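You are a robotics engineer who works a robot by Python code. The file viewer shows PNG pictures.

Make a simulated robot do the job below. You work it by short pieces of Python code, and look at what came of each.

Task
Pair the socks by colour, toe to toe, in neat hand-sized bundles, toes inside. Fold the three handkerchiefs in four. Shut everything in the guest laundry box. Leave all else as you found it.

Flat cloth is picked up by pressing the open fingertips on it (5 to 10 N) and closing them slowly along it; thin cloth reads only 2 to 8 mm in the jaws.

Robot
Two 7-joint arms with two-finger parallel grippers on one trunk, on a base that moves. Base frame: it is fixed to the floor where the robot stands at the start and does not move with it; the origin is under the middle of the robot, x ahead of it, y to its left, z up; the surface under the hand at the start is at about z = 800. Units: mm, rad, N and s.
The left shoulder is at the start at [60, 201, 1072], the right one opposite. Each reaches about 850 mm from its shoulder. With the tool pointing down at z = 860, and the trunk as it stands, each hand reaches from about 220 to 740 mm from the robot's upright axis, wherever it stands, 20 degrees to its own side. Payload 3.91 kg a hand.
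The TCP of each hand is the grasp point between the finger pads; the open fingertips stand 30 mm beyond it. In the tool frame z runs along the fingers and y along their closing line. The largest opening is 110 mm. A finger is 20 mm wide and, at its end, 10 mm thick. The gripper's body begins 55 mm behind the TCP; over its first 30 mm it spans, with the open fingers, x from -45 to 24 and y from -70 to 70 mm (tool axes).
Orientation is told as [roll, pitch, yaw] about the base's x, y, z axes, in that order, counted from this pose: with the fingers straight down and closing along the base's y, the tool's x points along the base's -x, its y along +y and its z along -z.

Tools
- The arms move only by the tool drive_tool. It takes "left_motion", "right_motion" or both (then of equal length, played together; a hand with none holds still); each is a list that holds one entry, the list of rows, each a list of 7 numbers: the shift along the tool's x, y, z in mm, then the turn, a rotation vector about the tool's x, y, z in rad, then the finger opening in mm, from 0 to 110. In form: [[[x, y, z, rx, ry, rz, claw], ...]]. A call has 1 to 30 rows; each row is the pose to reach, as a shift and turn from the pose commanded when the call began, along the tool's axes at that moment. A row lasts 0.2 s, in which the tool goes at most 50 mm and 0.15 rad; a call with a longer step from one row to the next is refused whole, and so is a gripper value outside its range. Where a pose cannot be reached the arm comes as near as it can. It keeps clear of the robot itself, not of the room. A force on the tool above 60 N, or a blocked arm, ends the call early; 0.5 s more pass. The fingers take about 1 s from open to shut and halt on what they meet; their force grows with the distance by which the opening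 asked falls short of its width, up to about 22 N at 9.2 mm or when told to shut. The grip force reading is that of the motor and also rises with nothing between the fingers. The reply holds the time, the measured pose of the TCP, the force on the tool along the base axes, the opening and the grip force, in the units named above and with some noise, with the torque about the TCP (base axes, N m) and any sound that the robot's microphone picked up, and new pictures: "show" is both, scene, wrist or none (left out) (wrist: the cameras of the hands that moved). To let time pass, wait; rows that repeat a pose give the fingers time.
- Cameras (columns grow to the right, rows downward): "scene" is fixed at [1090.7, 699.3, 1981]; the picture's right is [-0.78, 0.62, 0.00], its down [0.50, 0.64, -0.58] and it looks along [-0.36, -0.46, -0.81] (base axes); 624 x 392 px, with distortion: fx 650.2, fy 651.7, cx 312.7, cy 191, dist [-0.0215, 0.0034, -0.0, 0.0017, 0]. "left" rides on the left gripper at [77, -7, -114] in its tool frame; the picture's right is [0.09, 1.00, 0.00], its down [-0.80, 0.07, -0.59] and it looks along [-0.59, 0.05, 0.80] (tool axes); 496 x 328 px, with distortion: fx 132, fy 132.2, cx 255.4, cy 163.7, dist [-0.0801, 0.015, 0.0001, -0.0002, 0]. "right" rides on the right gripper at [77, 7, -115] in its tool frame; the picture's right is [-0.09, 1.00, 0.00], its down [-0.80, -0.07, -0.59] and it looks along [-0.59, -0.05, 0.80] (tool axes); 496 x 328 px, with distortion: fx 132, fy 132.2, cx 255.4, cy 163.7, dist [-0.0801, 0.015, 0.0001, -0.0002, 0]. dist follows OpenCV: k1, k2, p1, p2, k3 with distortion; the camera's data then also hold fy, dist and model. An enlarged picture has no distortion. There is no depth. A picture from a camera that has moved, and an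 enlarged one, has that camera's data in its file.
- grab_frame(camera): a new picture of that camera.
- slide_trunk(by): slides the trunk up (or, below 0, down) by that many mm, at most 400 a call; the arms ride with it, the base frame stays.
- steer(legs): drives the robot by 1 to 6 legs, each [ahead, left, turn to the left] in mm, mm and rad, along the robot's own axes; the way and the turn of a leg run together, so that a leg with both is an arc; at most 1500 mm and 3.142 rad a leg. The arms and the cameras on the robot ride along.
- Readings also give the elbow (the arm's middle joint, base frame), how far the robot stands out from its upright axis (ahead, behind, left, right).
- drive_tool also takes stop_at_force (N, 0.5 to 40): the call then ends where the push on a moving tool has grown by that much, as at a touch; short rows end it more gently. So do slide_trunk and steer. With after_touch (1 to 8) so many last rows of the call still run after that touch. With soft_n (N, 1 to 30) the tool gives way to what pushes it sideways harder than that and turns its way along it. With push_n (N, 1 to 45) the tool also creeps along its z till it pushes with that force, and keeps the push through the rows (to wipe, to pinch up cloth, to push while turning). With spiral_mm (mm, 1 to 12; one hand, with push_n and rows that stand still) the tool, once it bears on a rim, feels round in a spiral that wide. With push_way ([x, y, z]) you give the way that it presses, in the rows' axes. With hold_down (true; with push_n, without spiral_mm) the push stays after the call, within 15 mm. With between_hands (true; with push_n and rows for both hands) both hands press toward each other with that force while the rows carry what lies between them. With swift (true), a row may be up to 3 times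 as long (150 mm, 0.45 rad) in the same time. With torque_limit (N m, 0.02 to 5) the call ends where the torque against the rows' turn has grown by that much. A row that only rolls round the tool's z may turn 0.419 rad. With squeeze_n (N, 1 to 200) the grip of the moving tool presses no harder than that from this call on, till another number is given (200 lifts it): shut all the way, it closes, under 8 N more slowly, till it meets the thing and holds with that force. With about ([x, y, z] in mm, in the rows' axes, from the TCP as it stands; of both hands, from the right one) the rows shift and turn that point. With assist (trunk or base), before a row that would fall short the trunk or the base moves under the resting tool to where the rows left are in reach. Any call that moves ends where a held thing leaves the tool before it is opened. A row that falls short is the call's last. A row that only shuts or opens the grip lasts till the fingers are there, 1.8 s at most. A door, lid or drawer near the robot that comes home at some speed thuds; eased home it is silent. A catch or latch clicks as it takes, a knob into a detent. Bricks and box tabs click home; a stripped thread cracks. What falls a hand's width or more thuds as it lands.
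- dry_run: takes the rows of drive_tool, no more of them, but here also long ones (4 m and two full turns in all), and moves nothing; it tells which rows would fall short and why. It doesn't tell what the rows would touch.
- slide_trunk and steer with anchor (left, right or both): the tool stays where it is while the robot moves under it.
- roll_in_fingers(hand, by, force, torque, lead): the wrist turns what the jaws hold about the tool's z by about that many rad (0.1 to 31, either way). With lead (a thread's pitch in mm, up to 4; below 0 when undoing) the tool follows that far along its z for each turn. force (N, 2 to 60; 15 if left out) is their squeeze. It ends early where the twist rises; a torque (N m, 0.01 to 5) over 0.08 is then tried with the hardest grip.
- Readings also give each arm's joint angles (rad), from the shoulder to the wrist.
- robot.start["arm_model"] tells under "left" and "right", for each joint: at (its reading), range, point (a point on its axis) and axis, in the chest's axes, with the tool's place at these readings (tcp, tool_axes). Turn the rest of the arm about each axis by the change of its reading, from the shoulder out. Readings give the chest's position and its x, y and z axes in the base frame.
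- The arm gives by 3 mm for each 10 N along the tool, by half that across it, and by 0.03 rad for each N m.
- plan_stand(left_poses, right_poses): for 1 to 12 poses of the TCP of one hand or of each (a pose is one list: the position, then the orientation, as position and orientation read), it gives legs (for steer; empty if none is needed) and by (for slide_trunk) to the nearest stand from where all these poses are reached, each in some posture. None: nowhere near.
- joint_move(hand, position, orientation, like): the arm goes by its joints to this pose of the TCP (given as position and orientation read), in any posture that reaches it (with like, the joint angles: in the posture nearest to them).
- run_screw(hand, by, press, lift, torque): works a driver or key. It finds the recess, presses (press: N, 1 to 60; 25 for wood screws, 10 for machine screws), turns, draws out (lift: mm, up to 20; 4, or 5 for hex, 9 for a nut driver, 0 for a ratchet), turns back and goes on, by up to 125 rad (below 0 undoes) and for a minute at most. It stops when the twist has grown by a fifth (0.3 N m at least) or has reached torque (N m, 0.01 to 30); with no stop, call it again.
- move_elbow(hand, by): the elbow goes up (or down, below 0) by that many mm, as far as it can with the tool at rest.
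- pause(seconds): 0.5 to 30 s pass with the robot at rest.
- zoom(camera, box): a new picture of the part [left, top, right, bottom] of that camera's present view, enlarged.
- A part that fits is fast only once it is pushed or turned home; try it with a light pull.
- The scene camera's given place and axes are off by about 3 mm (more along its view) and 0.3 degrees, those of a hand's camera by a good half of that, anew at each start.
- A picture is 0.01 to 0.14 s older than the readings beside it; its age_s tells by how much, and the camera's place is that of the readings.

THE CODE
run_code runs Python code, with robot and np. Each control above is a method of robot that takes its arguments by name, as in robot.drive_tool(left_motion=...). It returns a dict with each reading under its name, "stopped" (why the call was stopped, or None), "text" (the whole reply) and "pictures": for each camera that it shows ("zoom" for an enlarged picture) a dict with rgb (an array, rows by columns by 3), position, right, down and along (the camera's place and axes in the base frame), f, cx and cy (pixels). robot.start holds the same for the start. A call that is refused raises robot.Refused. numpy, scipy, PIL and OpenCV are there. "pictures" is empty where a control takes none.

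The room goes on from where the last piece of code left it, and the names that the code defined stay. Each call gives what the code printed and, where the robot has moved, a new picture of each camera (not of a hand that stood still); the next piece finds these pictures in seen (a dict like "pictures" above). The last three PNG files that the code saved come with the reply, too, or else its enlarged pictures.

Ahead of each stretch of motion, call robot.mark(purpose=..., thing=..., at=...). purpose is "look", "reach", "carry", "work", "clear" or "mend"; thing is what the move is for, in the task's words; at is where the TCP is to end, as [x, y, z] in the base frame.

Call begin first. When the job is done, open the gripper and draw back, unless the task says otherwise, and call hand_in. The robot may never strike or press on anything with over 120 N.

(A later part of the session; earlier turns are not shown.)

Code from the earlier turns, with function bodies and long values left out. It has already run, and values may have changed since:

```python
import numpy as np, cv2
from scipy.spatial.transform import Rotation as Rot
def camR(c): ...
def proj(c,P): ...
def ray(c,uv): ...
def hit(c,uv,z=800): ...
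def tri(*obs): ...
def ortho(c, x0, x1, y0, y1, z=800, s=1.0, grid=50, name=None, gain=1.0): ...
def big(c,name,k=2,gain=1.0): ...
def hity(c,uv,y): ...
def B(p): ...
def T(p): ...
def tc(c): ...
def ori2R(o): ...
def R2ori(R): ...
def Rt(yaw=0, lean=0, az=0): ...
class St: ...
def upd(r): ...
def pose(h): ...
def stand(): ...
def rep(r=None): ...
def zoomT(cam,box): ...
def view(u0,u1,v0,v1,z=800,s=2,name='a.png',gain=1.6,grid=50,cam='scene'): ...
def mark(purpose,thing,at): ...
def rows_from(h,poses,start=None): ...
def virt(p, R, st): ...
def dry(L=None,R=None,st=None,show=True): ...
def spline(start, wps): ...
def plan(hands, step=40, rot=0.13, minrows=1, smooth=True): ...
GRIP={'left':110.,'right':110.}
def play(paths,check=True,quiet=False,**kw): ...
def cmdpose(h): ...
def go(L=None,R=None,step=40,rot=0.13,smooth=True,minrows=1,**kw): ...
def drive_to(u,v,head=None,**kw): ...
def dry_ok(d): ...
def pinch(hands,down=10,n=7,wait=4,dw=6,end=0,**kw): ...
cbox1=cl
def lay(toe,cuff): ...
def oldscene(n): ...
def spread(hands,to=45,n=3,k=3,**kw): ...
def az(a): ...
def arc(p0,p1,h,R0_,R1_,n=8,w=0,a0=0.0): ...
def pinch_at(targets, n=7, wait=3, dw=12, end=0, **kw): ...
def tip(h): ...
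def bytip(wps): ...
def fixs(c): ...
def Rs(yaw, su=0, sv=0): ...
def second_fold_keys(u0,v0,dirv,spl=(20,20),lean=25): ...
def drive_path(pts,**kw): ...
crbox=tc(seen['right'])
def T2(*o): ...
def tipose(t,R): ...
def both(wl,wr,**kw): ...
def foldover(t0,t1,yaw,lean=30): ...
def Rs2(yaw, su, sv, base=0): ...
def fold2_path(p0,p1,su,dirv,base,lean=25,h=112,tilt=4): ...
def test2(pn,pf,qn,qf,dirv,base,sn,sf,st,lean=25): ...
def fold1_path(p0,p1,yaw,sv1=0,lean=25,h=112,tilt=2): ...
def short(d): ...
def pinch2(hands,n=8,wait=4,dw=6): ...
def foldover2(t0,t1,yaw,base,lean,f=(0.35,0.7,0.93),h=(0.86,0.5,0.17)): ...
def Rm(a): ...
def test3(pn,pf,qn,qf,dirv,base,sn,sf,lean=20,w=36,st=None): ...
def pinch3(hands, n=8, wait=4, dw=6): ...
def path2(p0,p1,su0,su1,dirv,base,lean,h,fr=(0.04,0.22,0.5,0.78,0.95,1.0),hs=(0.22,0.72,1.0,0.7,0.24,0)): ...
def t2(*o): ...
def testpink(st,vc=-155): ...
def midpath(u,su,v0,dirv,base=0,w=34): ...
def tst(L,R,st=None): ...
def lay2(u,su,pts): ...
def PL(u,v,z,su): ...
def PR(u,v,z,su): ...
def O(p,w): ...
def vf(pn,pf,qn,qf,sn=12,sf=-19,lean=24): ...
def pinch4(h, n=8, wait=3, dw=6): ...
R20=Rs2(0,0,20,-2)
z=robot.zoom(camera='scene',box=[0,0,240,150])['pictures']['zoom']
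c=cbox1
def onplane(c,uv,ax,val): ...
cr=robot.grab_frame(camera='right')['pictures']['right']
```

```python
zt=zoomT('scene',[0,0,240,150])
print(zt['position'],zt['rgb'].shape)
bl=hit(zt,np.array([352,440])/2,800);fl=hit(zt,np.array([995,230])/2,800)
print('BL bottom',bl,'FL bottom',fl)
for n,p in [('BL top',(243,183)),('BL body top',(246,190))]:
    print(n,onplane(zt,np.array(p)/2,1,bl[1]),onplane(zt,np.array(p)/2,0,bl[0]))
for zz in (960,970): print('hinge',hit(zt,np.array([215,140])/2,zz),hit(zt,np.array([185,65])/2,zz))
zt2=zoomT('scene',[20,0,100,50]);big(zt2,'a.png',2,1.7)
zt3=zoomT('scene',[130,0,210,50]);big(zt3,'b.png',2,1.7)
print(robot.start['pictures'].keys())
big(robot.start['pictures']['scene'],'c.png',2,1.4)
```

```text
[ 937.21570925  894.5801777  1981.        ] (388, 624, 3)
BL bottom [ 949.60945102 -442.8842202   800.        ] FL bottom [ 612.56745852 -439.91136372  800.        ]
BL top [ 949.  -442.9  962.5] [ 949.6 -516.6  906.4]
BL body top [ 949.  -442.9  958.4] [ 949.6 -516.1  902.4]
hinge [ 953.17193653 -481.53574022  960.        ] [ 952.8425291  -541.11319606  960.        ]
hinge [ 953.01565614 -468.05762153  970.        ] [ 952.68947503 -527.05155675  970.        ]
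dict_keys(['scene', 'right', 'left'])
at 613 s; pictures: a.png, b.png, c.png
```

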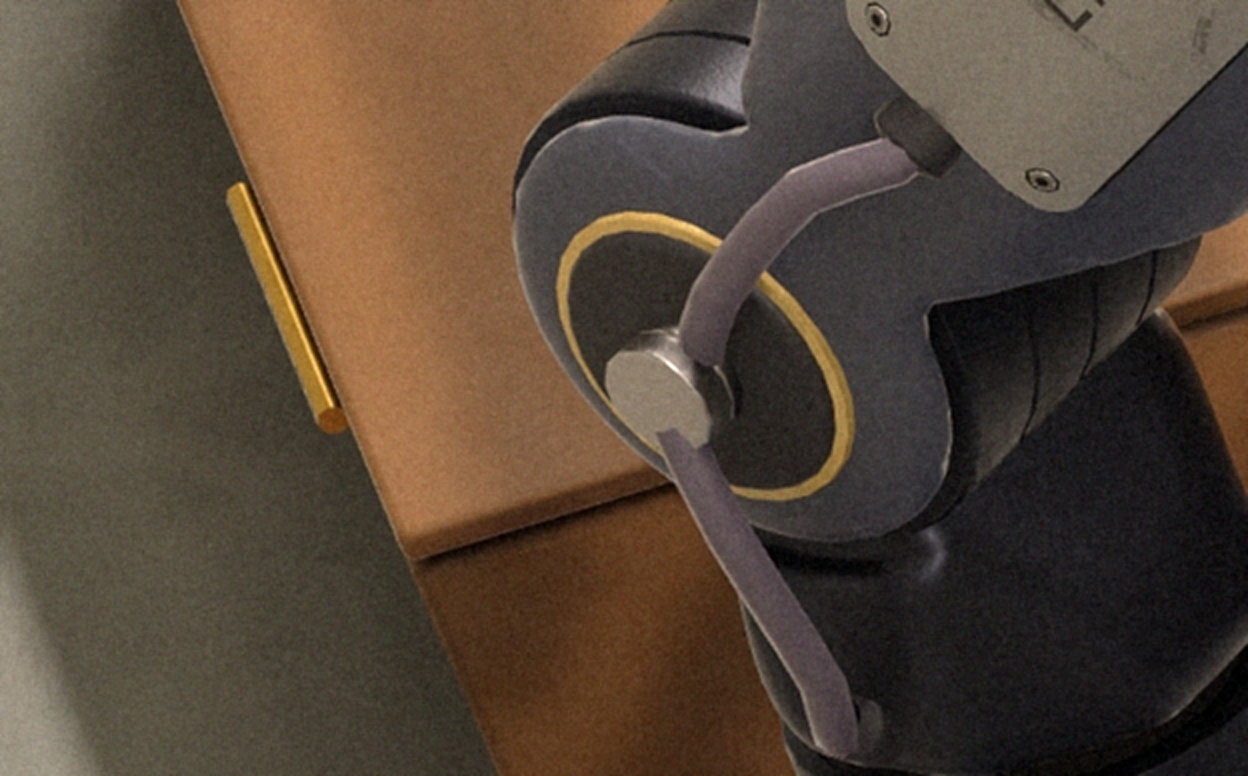

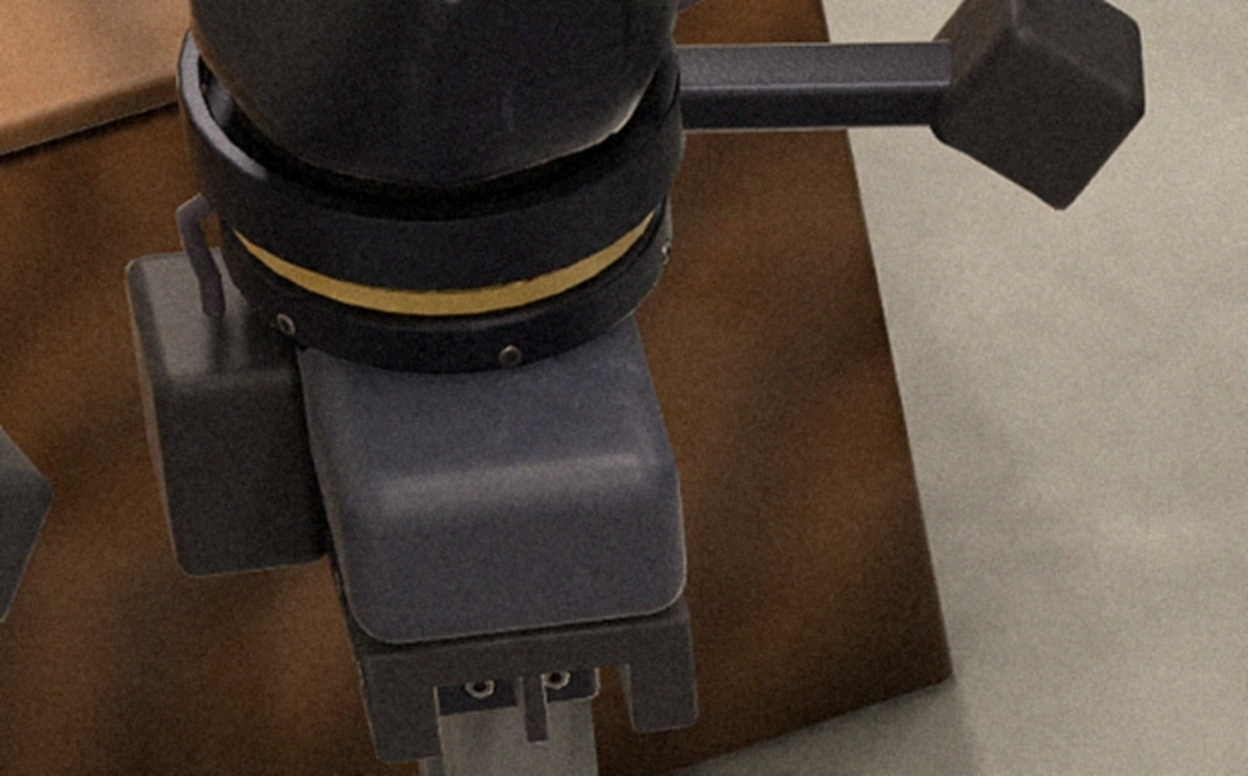

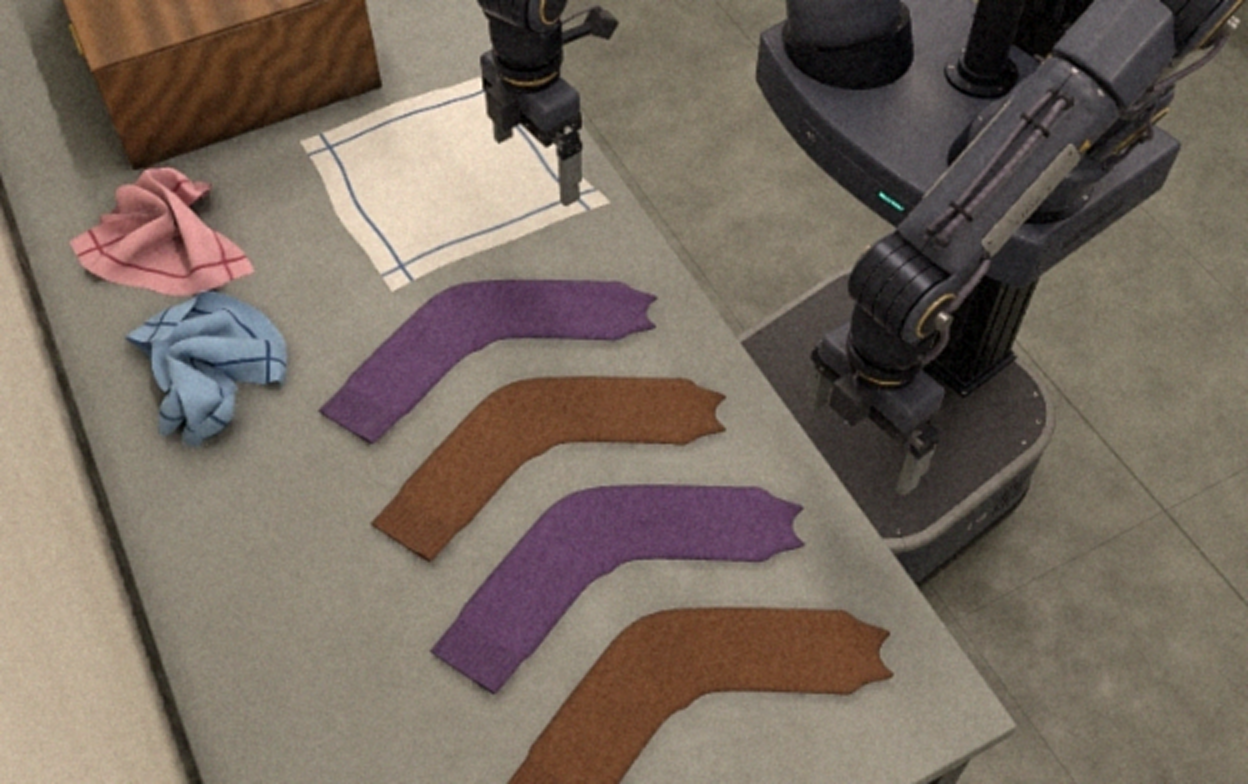

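```python
am=robot.start['arm_model']['right']
print({k:(v if k!='joints' else None) for k,v in am.items()} if isinstance(am,dict) else am)
try:
    for j in am['joints']: print(j)
except Exception as e: print(e)
print([k for k in robot.start.keys()])
r=robot.grab_frame(camera='scene')
print(robot.start['text'][:1800])
view(950,1250,-700,500,s=1,name='a.png')
```

```text
{'at': [-0.3276, 0.68138, -0.17855, 1.37846, -0.25307, 1.16605, 0.29234], 'range': [[-2.25147, 2.25147], [-1.46608, 2.05949], [-2.56563, 2.56563], [0.03491, 2.6529], [-2.86234, 2.86234], [-2.00713, 2.00713], [-3.00197, 3.00197]], 'point': [[57.9, -146.6, -150.9], [57.6, -201.8, 0.3], [117.9, -209.6, 81.4], [258.6, -227.6, 270.8], [346.6, -201.1, 231.8], [533.6, -144.7, 149.0], [533.8, -144.7, 79.0]], 'axis': [[0.0021, 0.3433, -0.9392], [-0.3225, 0.8893, 0.3243], [0.5946, -0.0763, 0.8004], [-0.1865, 0.9553, 0.2296], [0.8814, 0.2659, -0.3905], [-0.2892, 0.9573, -0.001], [0.0037, 0.0001, -1.0]], 'slides': [False, False, False, False, False, False, False], 'tcp': [534.3, -144.7, -56.0], 'tool_axes': [[-1.0, -0.0011, -0.0037], [-0.0011, 1.0, 0.0001], [0.0037, 0.0001, -1.0]]}
'joints'
['stopped', 'text', 't', 'left_position', 'left_orientation', 'left_force', 'left_moment', 'left_gripper_width', 'left_grip_force', 'left_joint angles', 'left_elbow', 'right_position', 'right_orientation', 'right_force', 'right_moment', 'right_gripper_width', 'right_grip_force', 'right_joint angles', 'right_elbow', 'trunk travel left (down, up)', 'robot x, y, heading', 'stands out', 'chest position', 'chest axes', 'pictures', 'arm_model']
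t: 0.0
left_position: [487.5, 306.9, 963.7]
left_orientation: [0.0, 0.002, 0.0]
left_force: [0.0, 0.0, 0.0]
left_moment: [0.0, 0.0, 0.0]
left_gripper_width: 110.1
left_grip_force: 0.0
left_joint angles: [0.038, 0.518, -0.157, 1.62, -0.325, 0.972, 0.007]
left_elbow: [227.0, 308.0, 1346.0]
right_position: [538.9, -143.8, 1013.4]
right_orientation: [0.0, 0.0, 0.002]
right_force: [0.0, 0.0, 0.0]
right_moment: [0.0, 0.0, 0.0]
right_gripper_width: 110.1
right_grip_force: 0.0
right_joint angles: [-0.328, 0.681, -0.178, 1.379, -0.253, 1.166, 0.293]
right_elbow: [262.0, -227.0, 1342.0]
trunk travel left (down, up): [-516.0, 74.0]
robot x, y, heading: [2.2, 0.6, 0.001]
stands out: [590.0, 290.0, 380.0, 290.0]
chest position: [2.4, 0.4, 1072.0]
chest axes: [[1.0, 0.0, -0.0023], [0.0, 1.0, -0.0004], [0.0023, 0.0004, 1.0]]
at 613 s; pictures: a.png
```

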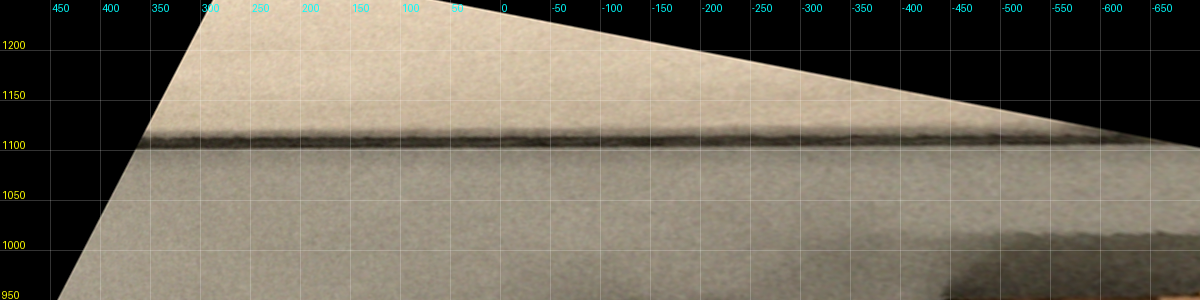

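```python
HU,HZ=946.5,961.
def sv_(th): a=np.radians(th);return np.array([-np.cos(a),0,np.sin(a)])
def nv_(th): a=np.radians(th);return np.array([np.sin(a),0,np.cos(a)])
def lidpt(th,r,n,v): return np.array([HU,v,HZ])+r*sv_(th)+n*nv_(th)
def Rlid(th,al=0):
    a=np.radians(al);z_=np.array([0,-1.,0])*np.cos(a)-sv_(th)*np.sin(a);y_=-nv_(th);x_=np.cross(y_,z_)
    return np.column_stack([x_,y_,z_])
Rr=[((700,-330,1010),Rs(-30,0,0),40),((665,-470,1075),Rs(-60,0,0),45),((640,-640,1075),Rs(-90,0,0),50)]
print('R',tst(None,Rr+[((637,-665,975),Rs(-90,0,0),50),(lidpt(22,310,12,-665),Rs(-90,-22,0),0)]))
for al in (0,20,35):
  for r_ in (170,220):
    Lw=[((860,-270,930),Rs(0,0,-15),35),((820,-330,1000),Rs(0,0,-55),45),(lidpt(22,r_,1,-400),Rlid(22,al),50)]+[(lidpt(t,r_,1,-480),Rlid(t,al),10) for t in (22,45,70,90,112)]
    Rw=Rr+[Rr[-1]]*5
    print(al,r_,tst(Lw,Rw))
```

```text
R every row is in reach
0 170 every row is in reach
0 220 every row is in reach
20 170 every row is in reach
20 220 left: row 8 (row 8: joint 4 at its end (1 is at the shoulder); short by 9.0 mm and 0.035 rad
35 170 left: row 8 (row 8: joint 4 at its end (1 is at the shoulder); short by 17.0 mm and 0.087 rad
35 220 left: row 8 (row 8: joint 4 at its end (1 is at the shoulder); short by 40.0 mm and 0.175 rad
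at 613 s; pictures: scene
```

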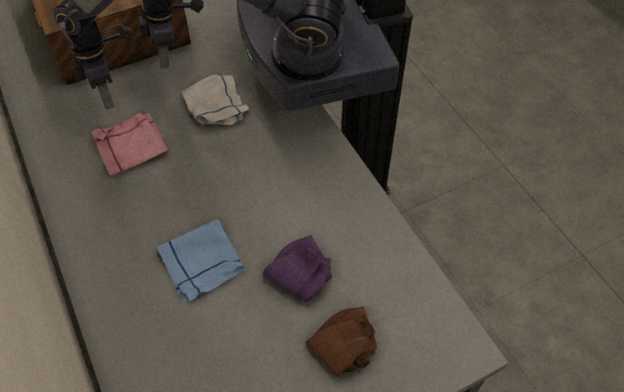

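```python
mark('reach','guest laundry box lid',(640,-650,1090))
Rw=[((705,-315,1000),Rs(-25,0,0),40),((665,-460,1070),Rs(-60,0,0),45),((640,-650,1060),Rs(-90,0,0),50)]
Lw=[((865,-245,925),Rs(0,0,-12),35),((825,-300,990),Rs(0,0,-52),45),(lidpt(22,200,1,-395),Rlid(22),50)]
print(tst(Lw,Rw))
r=both(Lw,Rw)
cH=tc(robot.grab_frame(camera='right')['pictures']['right']);big(cH,'a.png',2,1.2)
cHL=tc(robot.grab_frame(camera='left')['pictures']['left']);big(cHL,'b.png',2,1.2)
```

```text
every row is in reach
t 616.7 stopped None stand [ 3.46827e+02 -2.19858e+02 -2.08000e-01] chest z 1141.1
  left [ 761.2 -365.9 1036.5] z [-0. -1. -0.] yaw 89.4 F [-0.9 -0.6  0.5] w 50.9 g 0.0 elb [ 719.  148. 1065.]
  right [ 639.4 -649.4 1088.4] z [ 0.01  0.   -1.  ] yaw -90.2 F [ 0.1 -0.2  0.2] w 50.6 g 0.1 elb [ 453. -464. 1466.]
  >> left joints allow a turn about the tool's z of: [4.189, -4.014] | right joints allow a turn about the tool's z of: [3.142, -4.189] | stops so far: 1, the hardest at 82 N
at 617 s; pictures: scene, right, left, a.png, b.png
```

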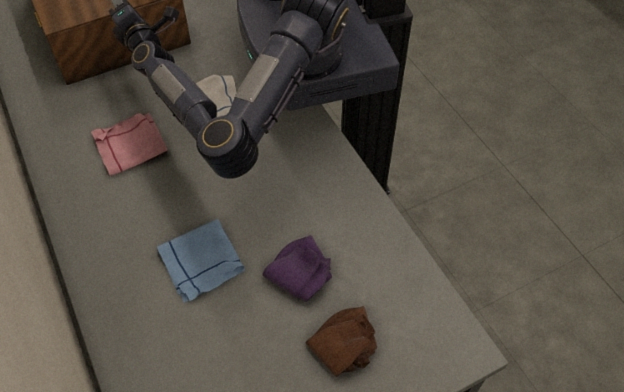

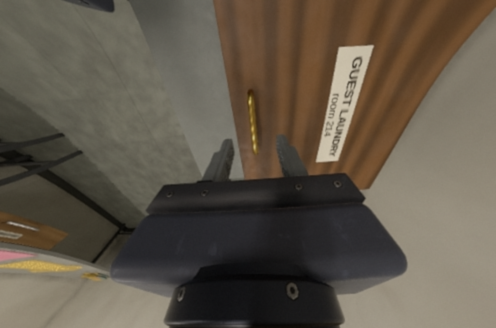

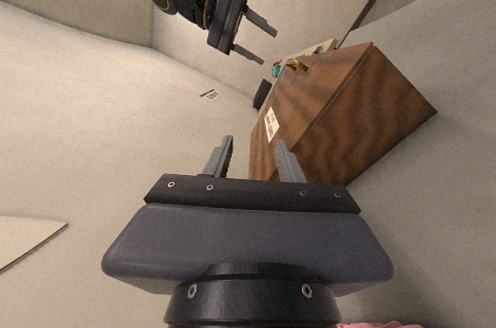

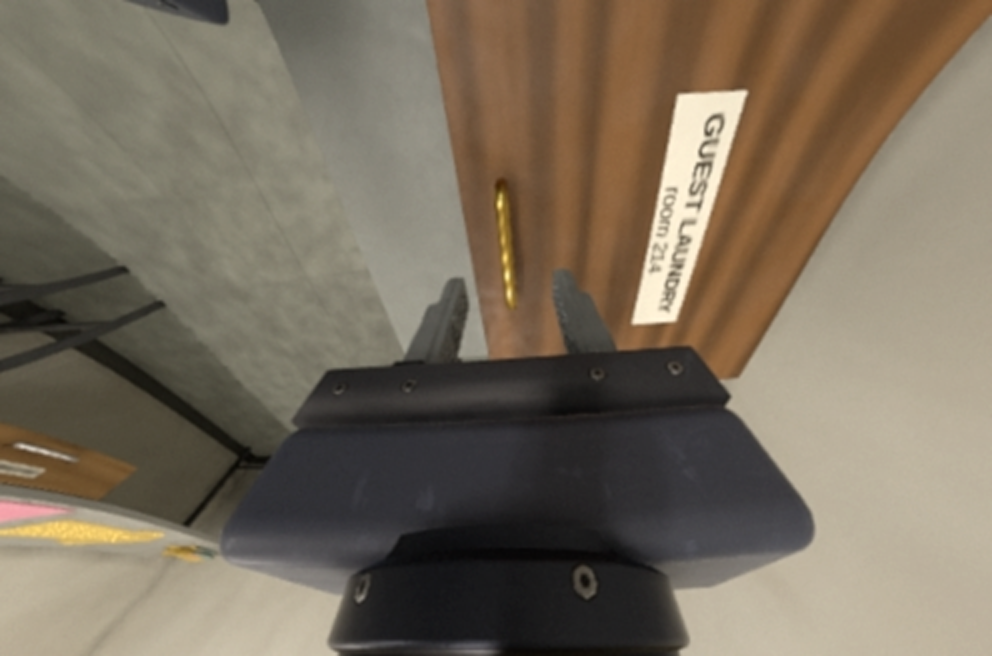

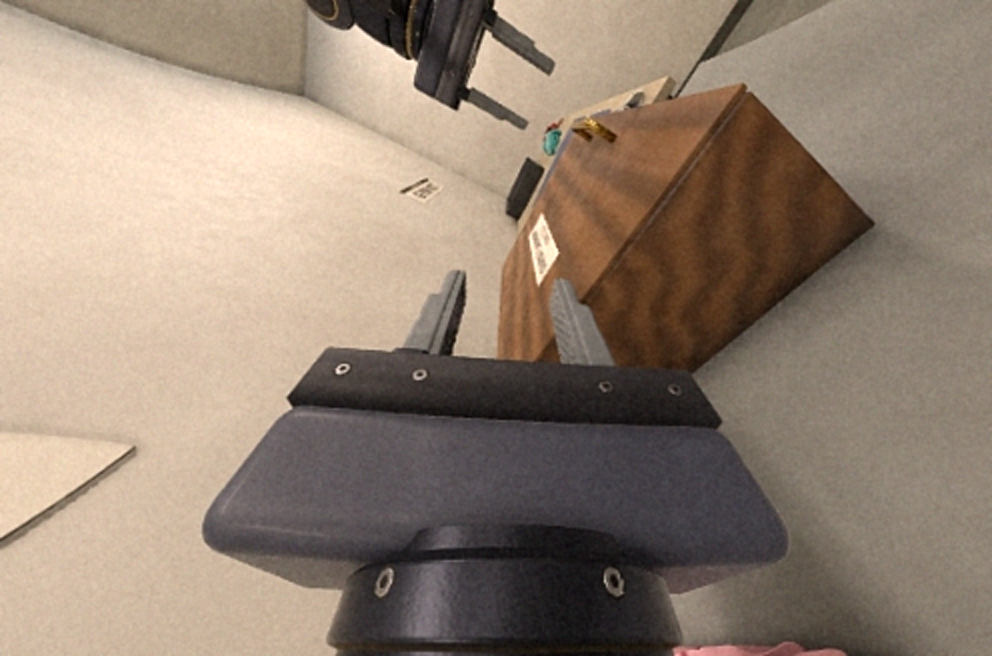

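```python
zR=zoomT('right',[200,70,320,170]);big(zR,'a.png',2,1.2)
zL=zoomT('left',[270,30,390,110]);big(zL,'b.png',2,1.2)
print(zR['rgb'].shape,zL['rgb'].shape)
```

```text
(324, 496, 3) (324, 496, 3)
at 617 s; pictures: a.png, b.png
```

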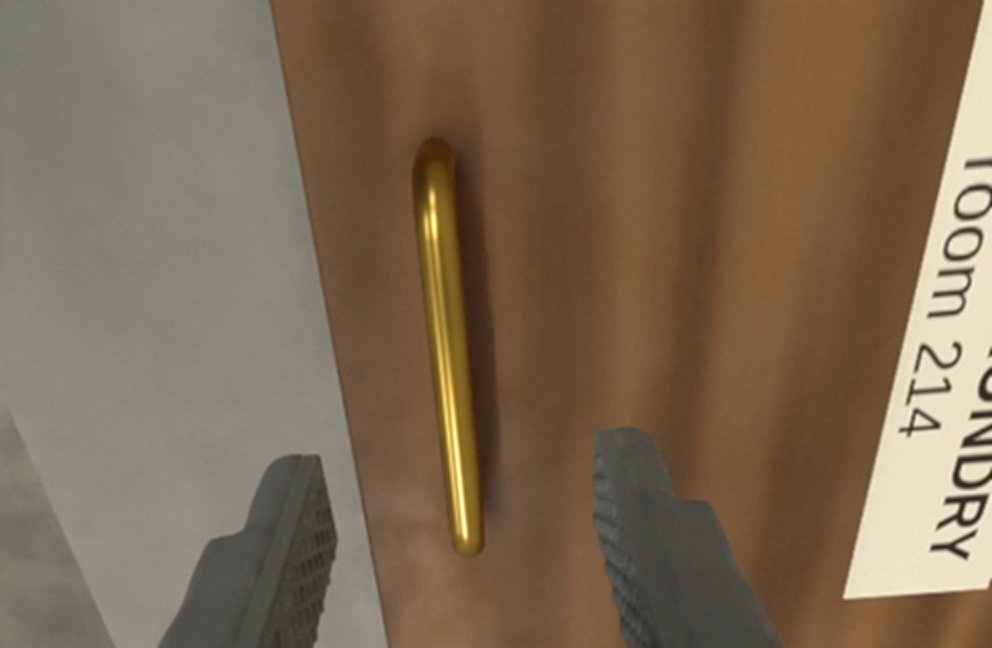

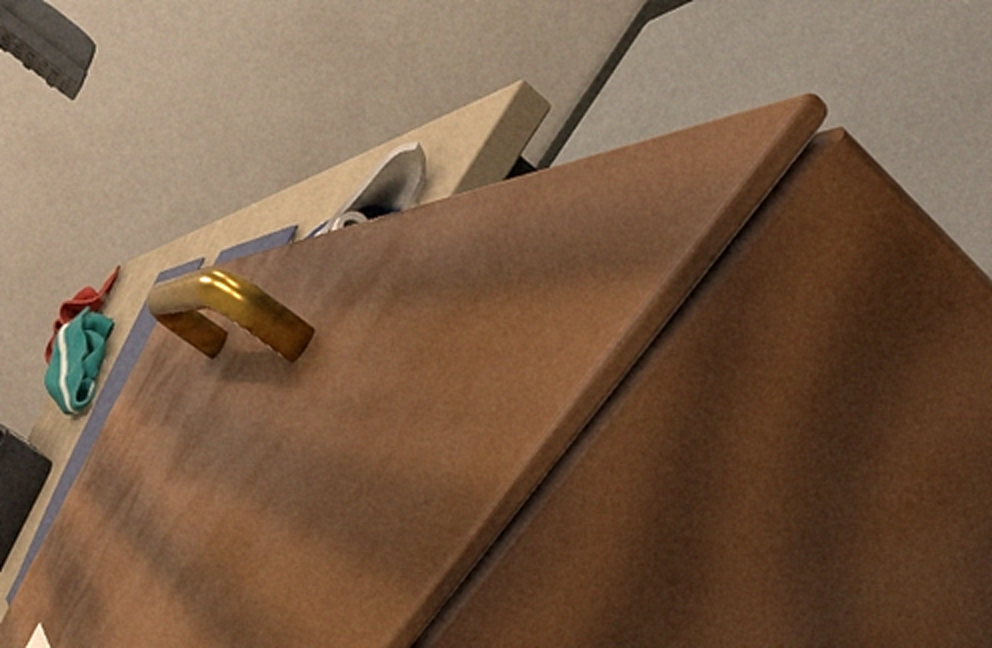

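```python
print('foot L',t2((zR,(434,152)),(zL,(303,345))), t2((zR,(434,152)),(zL,(303,345)),(cbox1,(455,360))))
print('foot R',t2((zL,(220,346)),(cbox1,(368,384))))
print('bend R',t2((zR,(467,540)),(zL,(160,300))),t2((zR,(467,540)),(cbox1,(305,447))))
print('bend L',t2((zR,(432,205)),(zL,(212,287))),t2((zR,(432,205)),(cbox1,(380,430))))
print('lid FL corner', t2((zL,(810,95)),(cbox1,(556,285))), 'body FL top',t2((zL,(841,128)),(cbox1,(570,277))))
for zz in (962,966):
    print(zz,'front edge',hit(zR,np.array([272,0])/2,zz).round(1),hit(zR,np.array([386,640])/2,zz).round(1),'BR corner',hit(cH,np.array([738,377])/2,zz).round(1),'back edge',hit(cH,np.array([900,128])/2,zz).round(1))
    print('  left edge',hit(zL,np.array([804,97])/2,zz).round(1),hit(zL,np.array([390,645])/2,zz).round(1),'FR',hit(zL,np.array([195,275])/2,zz).round(1))
print('FL bottom',hit(cHL,np.array([873,223])/2,800))
```

```text
foot L (array([ 637.3, -600.1,  967.8]), array([0.8, 0.8])) (array([ 635.8, -601.1,  968. ]), array([1.3, 2.2, 3.1]))
foot R (array([ 635.9, -714.4,  965.1]), array([0.9, 0.9]))
bend R (array([ 636.5, -697.3,  997.8]), array([0.5, 0.5])) (array([ 634.4, -697.1,  999. ]), array([1.8, 1.8]))
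bend L (array([ 637.4, -606.8, 1000.4]), array([1.2, 1.2])) (array([ 634.1, -607.2, 1000.6]), array([2.1, 2.1]))
lid FL corner (array([ 602.6, -447.2,  964.8]), array([0.7, 0.7])) body FL top (array([ 604.3, -443.3,  960.3]), array([1.7, 1.7]))
962 front edge [ 601.6 -565.7  962. ] [ 599.8 -760.2  962. ] BR corner [ 943.3 -865.6  962. ] back edge [ 951.6 -584.8  962. ]
  left edge [ 601.1 -452.1  962. ] [ 693.1 -450.4  962. ] FR [ 601.2 -851.6  962. ]
966 front edge [ 602.4 -565.9  966. ] [ 600.5 -757.   966. ] BR corner [ 938.4 -860.7  966. ] back edge [ 946.5 -584.6  966. ]
  left edge [ 604.4 -444.8  966. ] [ 693.1 -443.1  966. ] FR [ 604.6 -829.8  966. ]
FL bottom [ 604.84235497 -445.04480207  800.        ]
at 617 s; pictures: none, as the robot has not moved
```

```python
mark('reach','guest laundry box lid',(637,-655,1007))
R90=Rs(-90,0,0)
r=go(R=bytip([((637,-655,1010),R90,42),((637,-655,977),R90,34)]),step=25,quiet=True)
r=go(R=bytip([((637,-655,977),R90,0)]),minrows=1);GRIP['right']=0
```

```text
t 618.7 stopped None stand [ 3.46808e+02 -2.19759e+02 -2.08000e-01] chest z 1141.1
  left [ 761.2 -365.5 1036.9] z [-0. -1. -0.] yaw 89.4 F [-1.  -0.5  0.4] w 50.9 g 0.0 elb [ 719.  148. 1065.]
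  right [ 637.4 -654.9 1006.8] z [-0.  0. -1.] yaw -90.0 F [ 1.3  1.5 -0.2] w 9.8 g 21.9 elb [ 510. -485. 1442.]
  >> right joints allow a turn about the tool's z of: [3.142, -4.189] | stops so far: 1, the hardest at 82 N
at 619 s; pictures: scene, right
```

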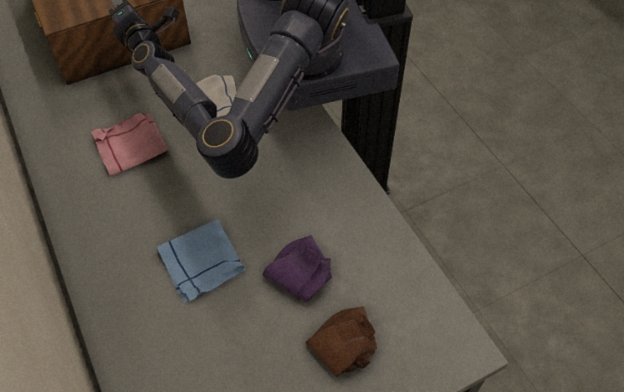

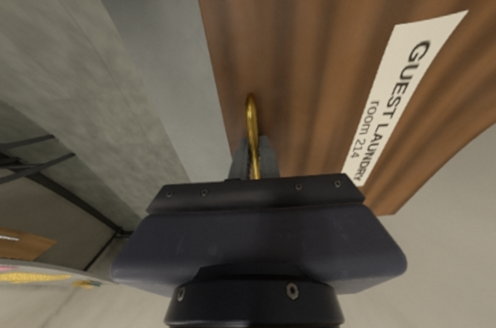

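```python
def Rh(th): return Rot.from_euler('y',th,degrees=True).as_matrix()@Rs(-90,0,0)
print(Rh(22)[:,2],-nv_(22))
rH=HU-637;nH=1007-HZ
mark('work','guest laundry box lid',lidpt(22,rH,nH,-655))
r=go(R=[(lidpt(t,rH,nH,-655),Rh(t),0) for t in (2,4)],step=6,stop_at_force=18)
```

```text
[-0.37460659  0.         -0.92718385] [-0.37460659 -0.         -0.92718385]
t 620.0 stopped None stand [ 3.46827e+02 -2.19858e+02 -2.08000e-01] chest z 1141.1
  left [ 761.3 -365.7 1036.9] z [-0. -1. -0.] yaw 89.4 F [-1.1 -0.6  0.5] w 50.9 g 0.1 elb [ 719.  148. 1065.]
  right [ 641.1 -655.1 1028.5] z [-0.07 -0.   -1.  ] yaw -90.2 F [ 2.6  0.  -4.1] w 9.8 g 22.2 elb [ 512. -470. 1443.]
  >> right joints allow a turn about the tool's z of: [2.967, -4.189] | stops so far: 1, the hardest at 82 N
at 620 s; pictures: scene, right
```

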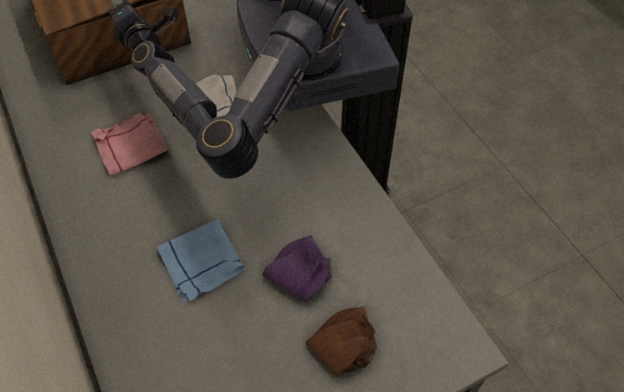

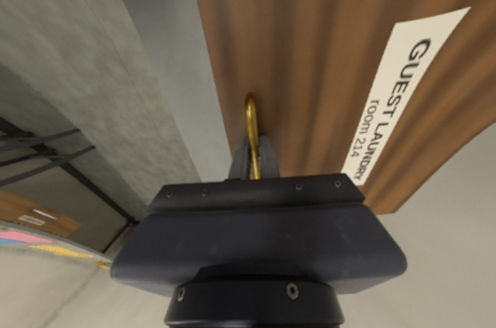

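```python
r=go(R=[(lidpt(t,rH,nH,-655),Rh(t),0) for t in (10,16,22)],step=18)
cHL=tc(robot.grab_frame(camera='left')['pictures']['left']);big(cHL,'a.png',2,1.2)
zt2=zoomT('scene',[0,0,200,125]);big(zt2,'b.png',2,1.6)
```

```text
t 621.6 stopped None stand [ 3.46827e+02 -2.19858e+02 -2.08000e-01] chest z 1140.6
  left [ 761.3 -365.8 1036.9] z [-0. -1. -0.] yaw 89.4 F [-0.9 -0.5  0.4] w 50.9 g 0.0 elb [ 719.  148. 1065.]
  right [ 676.2 -654.8 1120.1] z [-0.37  0.   -0.93] yaw -90.2 F [ 1.9 -1.2 -4.6] w 9.8 g 21.7 elb [ 550. -441. 1424.]
  >> right joints allow a turn about the tool's z of: [2.967, -4.363] | stops so far: 1, the hardest at 82 N
at 622 s; pictures: scene, right, a.png, b.png
```

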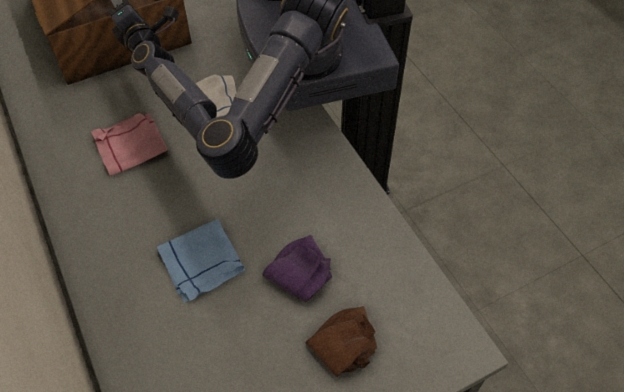

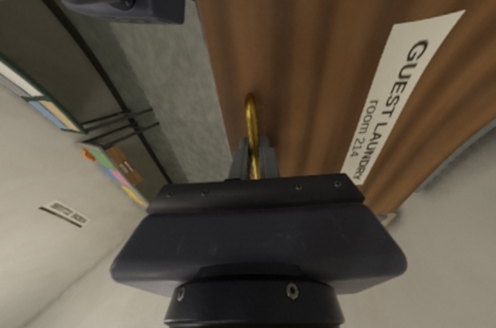

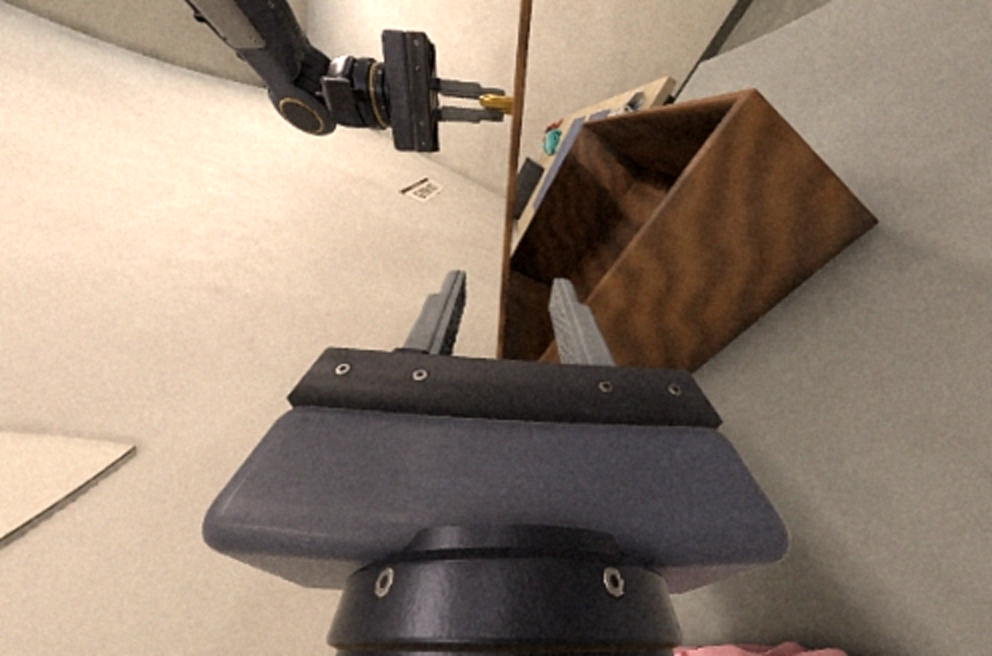

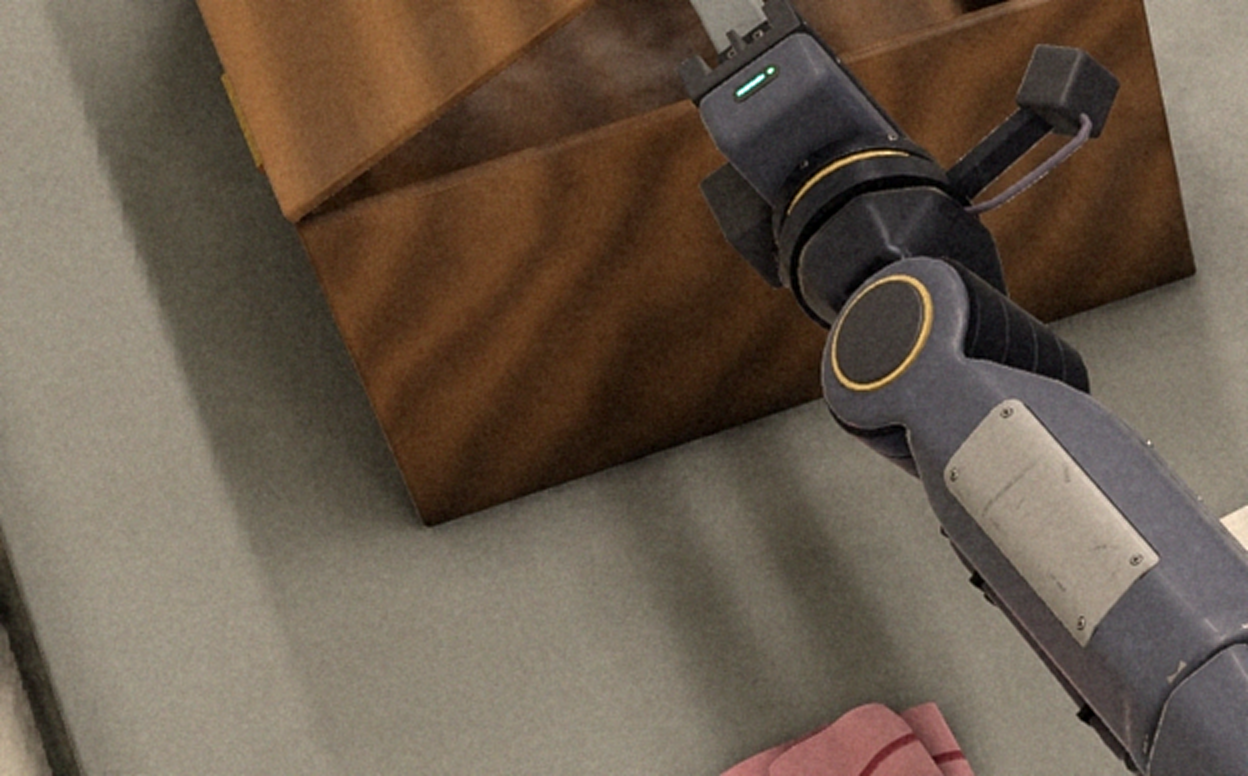

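```python
print('FL bottom',hit(cHL,np.array([877,221])/2,800),'scene BL',hit(zt2,np.array([427,525])/2,800),'FL',hit(zt2,np.array([1195,272])/2,800))
mark('reach','guest laundry box lid',lidpt(22,200,1,-452))
r=go(L=bytip([(lidpt(22,200,1,-440),Rlid(22),42),(lidpt(22,200,1,-482),Rlid(22),30)]),step=25,quiet=True)
r=go(L=bytip([(lidpt(22,200,1,-482),Rlid(22),8)]),minrows=2)
cHL=tc(robot.grab_frame(camera='left')['pictures']['left']);big(cHL,'a.png',2,1.2)
```

```text
FL bottom [ 602.93039138 -444.54932982  800.        ] scene BL [ 947.40039617 -443.11270972  800.        ] FL [ 610.63402262 -441.4652197   800.        ]
t 623.7 stopped None stand [ 3.46827e+02 -2.19858e+02 -2.08000e-01] chest z 1140.7
  left [ 761.6 -452.2 1037.4] z [ 0. -1.  0.] yaw 90.2 F [-0.4 -0.6  3.1] w 8.0 g 1.2 elb [ 752.   66. 1042.]
  right [ 676.  -654.7 1119.8] z [-0.37 -0.   -0.93] yaw -90.3 F [-0.3  0.7 -4.7] w 9.8 g 22.3 elb [ 550. -441. 1424.]
  >> left joints allow a turn about the tool's z of: [4.363, -4.189] | stops so far: 1, the hardest at 82 N
at 624 s; pictures: scene, left, a.png
```

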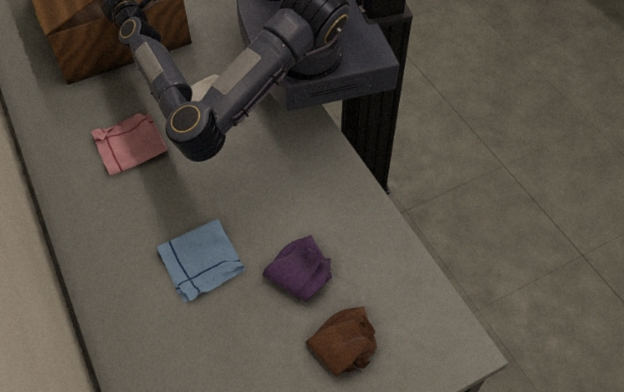

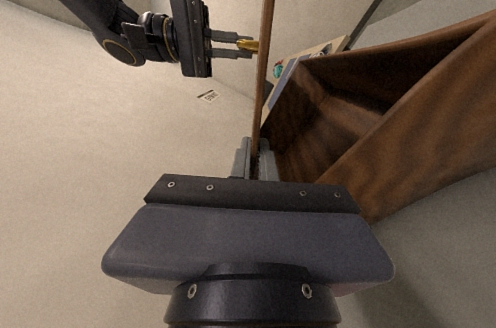

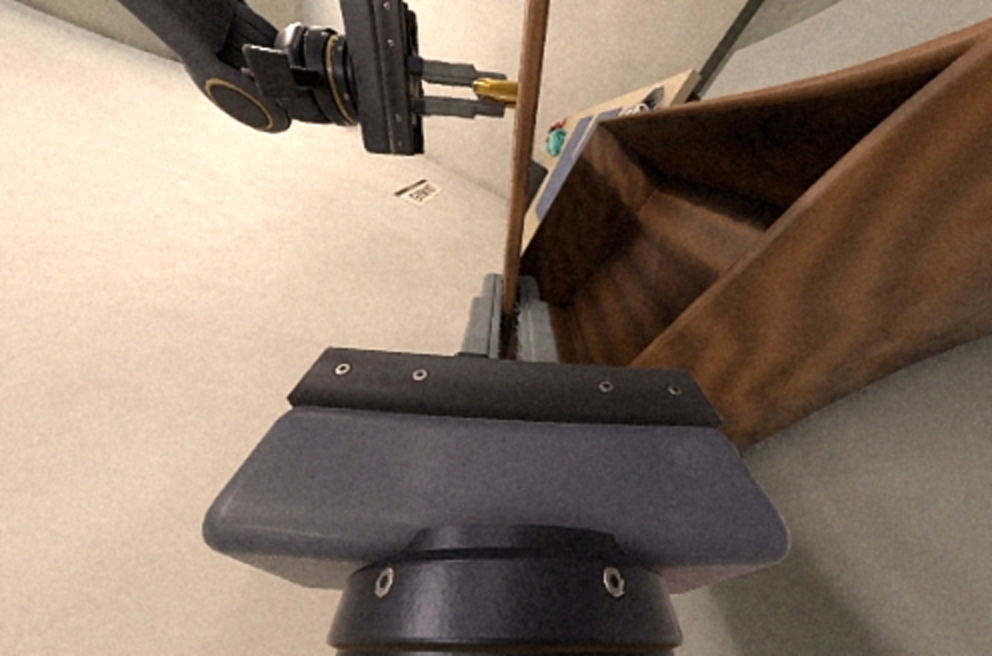

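```python
HU=945.
mark('clear','guest laundry box lid',(575,-600,1175))
r=go(R=[(lidpt(22,rH-1.5,nH,-655),Rh(22),36)],minrows=2,quiet=True)
r=go(R=[(lidpt(22,rH,nH+45,-655),Rh(18),40),((640,-635,1185),Rs(-80,-8,0),40),((570,-590,1180),Rs(-60,0,0),38)],step=35)
mark('work','guest laundry box lid',lidpt(86,199,1,-452))
ths=(34,47,60,73,86)
Lw=bytip([(lidpt(t,199,1,-482),Rlid(t),8) for t in ths])
p0=np.array([570,-590,1180.]);p1=np.array([590,-400,1110.])
Rw=[(p0+(p1-p0)*a,Rs(-60+50*a,0,0),36) for a in (0.1,0.3,0.55,0.8,1.0)]
r=go(L=Lw,R=Rw,step=25,rot=0.09)
```

```text
t 626.6 stopped None stand [ 3.46827e+02 -2.19858e+02 -2.08000e-01] chest z 1140.7
  left [ 761.4 -452.2 1036. ] z [-0. -1. -0.] yaw 89.7 F [-3.3 -0.2 -2.5] w 8.2 g 1.7 elb [ 752.   65. 1043.]
  right [ 570.2 -589.8 1180.2] z [ 0. -0. -1.] yaw -59.9 F [ 0.2 -0.2 -0.5] w 39.7 g 0.0 elb [ 337. -400. 1476.]
  >> right joints allow a turn about the tool's z of: [3.84, -3.491] | stops so far: 1, the hardest at 82 N
t 630.3 stopped None stand [ 3.46827e+02 -2.19858e+02 -2.08000e-01] chest z 1140.5
  left [ 931.6 -451.2 1160.2] z [-0. -1. -0.] yaw 89.9 F [-0.9 -0.5  0.2] w 7.5 g 0.2 elb [ 764.    6. 1243.]
  right [ 589.9 -400.5 1110.2] z [-0.    0.01 -1.  ] yaw -10.0 F [ 0.2 -0.2  0.1] w 36.6 g 0.0 elb [ 319. -394. 1474.]
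  >> left joints allow a turn about the tool's z of: [5.061, -2.094] | right joints allow a turn about the tool's z of: [0.698, -3.665] | stops so far: 1, the hardest at 82 N
at 630 s; pictures: scene, right, left
```

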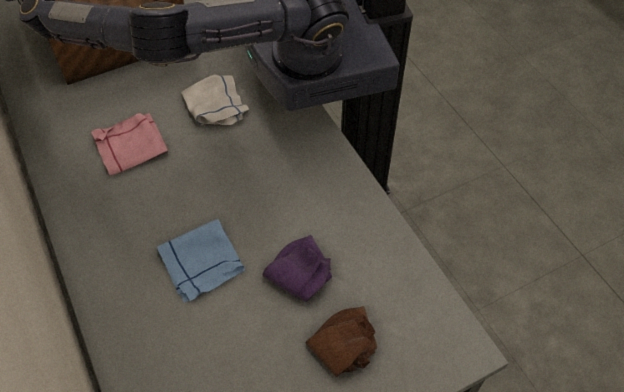

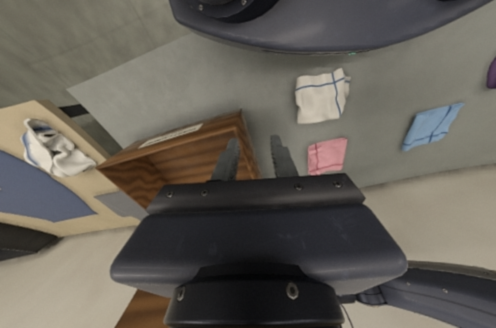

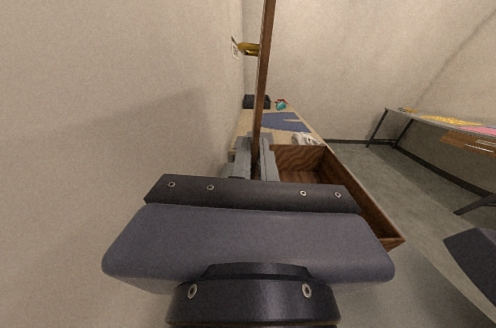

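```python
mark('work','guest laundry box lid',lidpt(104,199,1,-452))
r=go(L=bytip([(lidpt(t,199,1,-482),Rlid(t),8) for t in (92,98,104,110)]),step=5,stop_at_force=3)
p,R,w=pose('left');print('angle',np.degrees(np.arctan2(p[2]-HZ,HU-p[0])))
cHL=tc(robot.grab_frame(camera='left')['pictures']['left']);big(cHL,'a.png',2,1.2)
```

```text
t 634.0 stopped stopped in row 16 (left hand): the force on the tool changed by as much as was asked; the commanded pose now lies on the row's line, as far along as the tool got stand [ 3.46827e+02 -2.19858e+02 -2.08000e-01] chest z 1140.5
  left [1000.  -452.  1152.7] z [ 0.   -1.    0.01] yaw 90.0 F [-1.5 -1.1  0.6] w 7.4 g 0.2 elb [ 772.  -45. 1226.]
  right [ 589.2 -399.9 1109.7] z [-0.    0.01 -1.  ] yaw -10.0 F [0.5 0.1 0. ] w 36.6 g 0.0 elb [ 319. -393. 1474.]
  >> left joints allow a turn about the tool's z of: [5.061, -1.571] | stops so far: 1, the hardest at 82 N | stopped in row 16 (left hand): the force on the tool changed by as much as was asked; the commanded pose now lies on the row's line, as far along as the tool got
angle 106.01503010509305
at 634 s; pictures: scene, left, a.png
```

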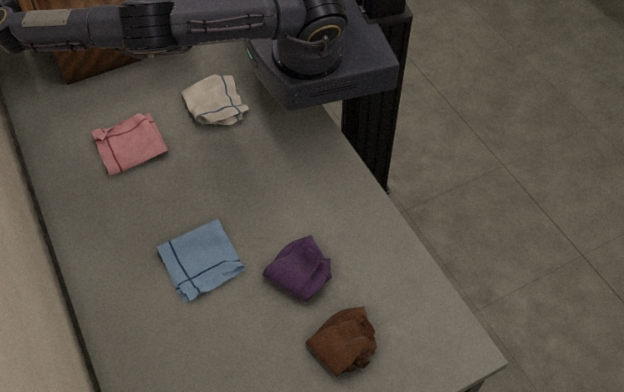

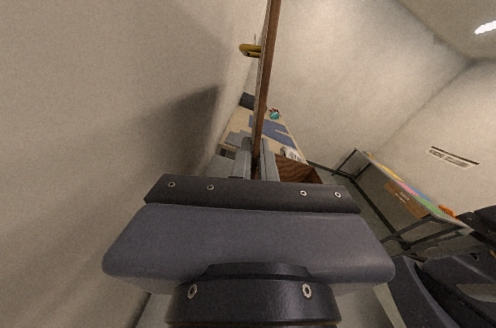

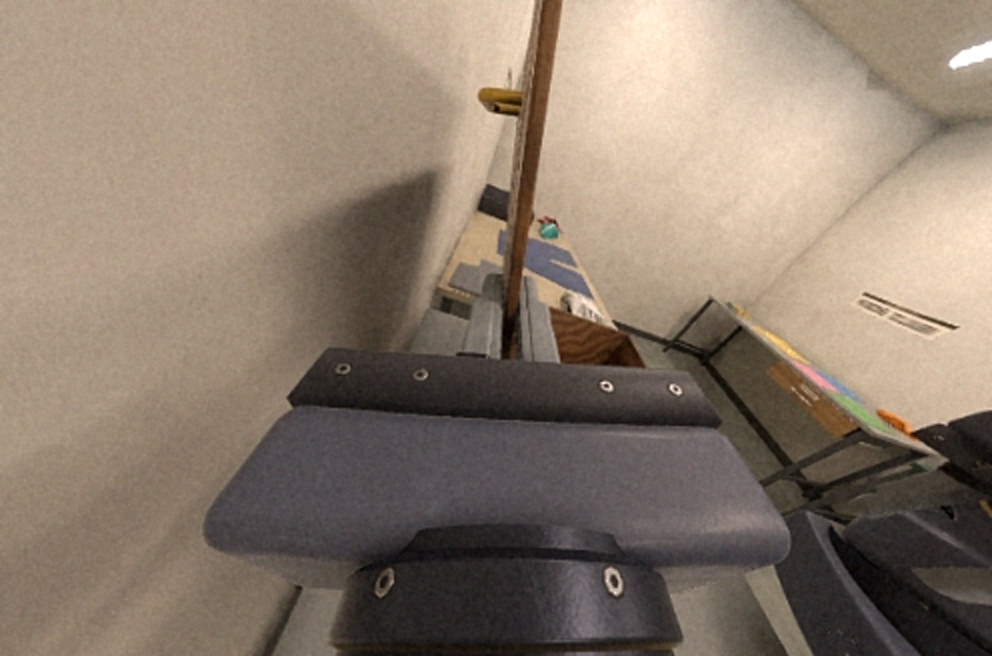

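```python
view(520,960,-340,320,s=1.7,name='a.png')
view(520,760,-380,-80,s=3,name='b.png',cam='right')
c=robot.grab_frame(camera='right')['pictures']['right'];big(c,'c.png',2,1.3)
```

```text
at 634 s; pictures: a.png, b.png, c.png
```

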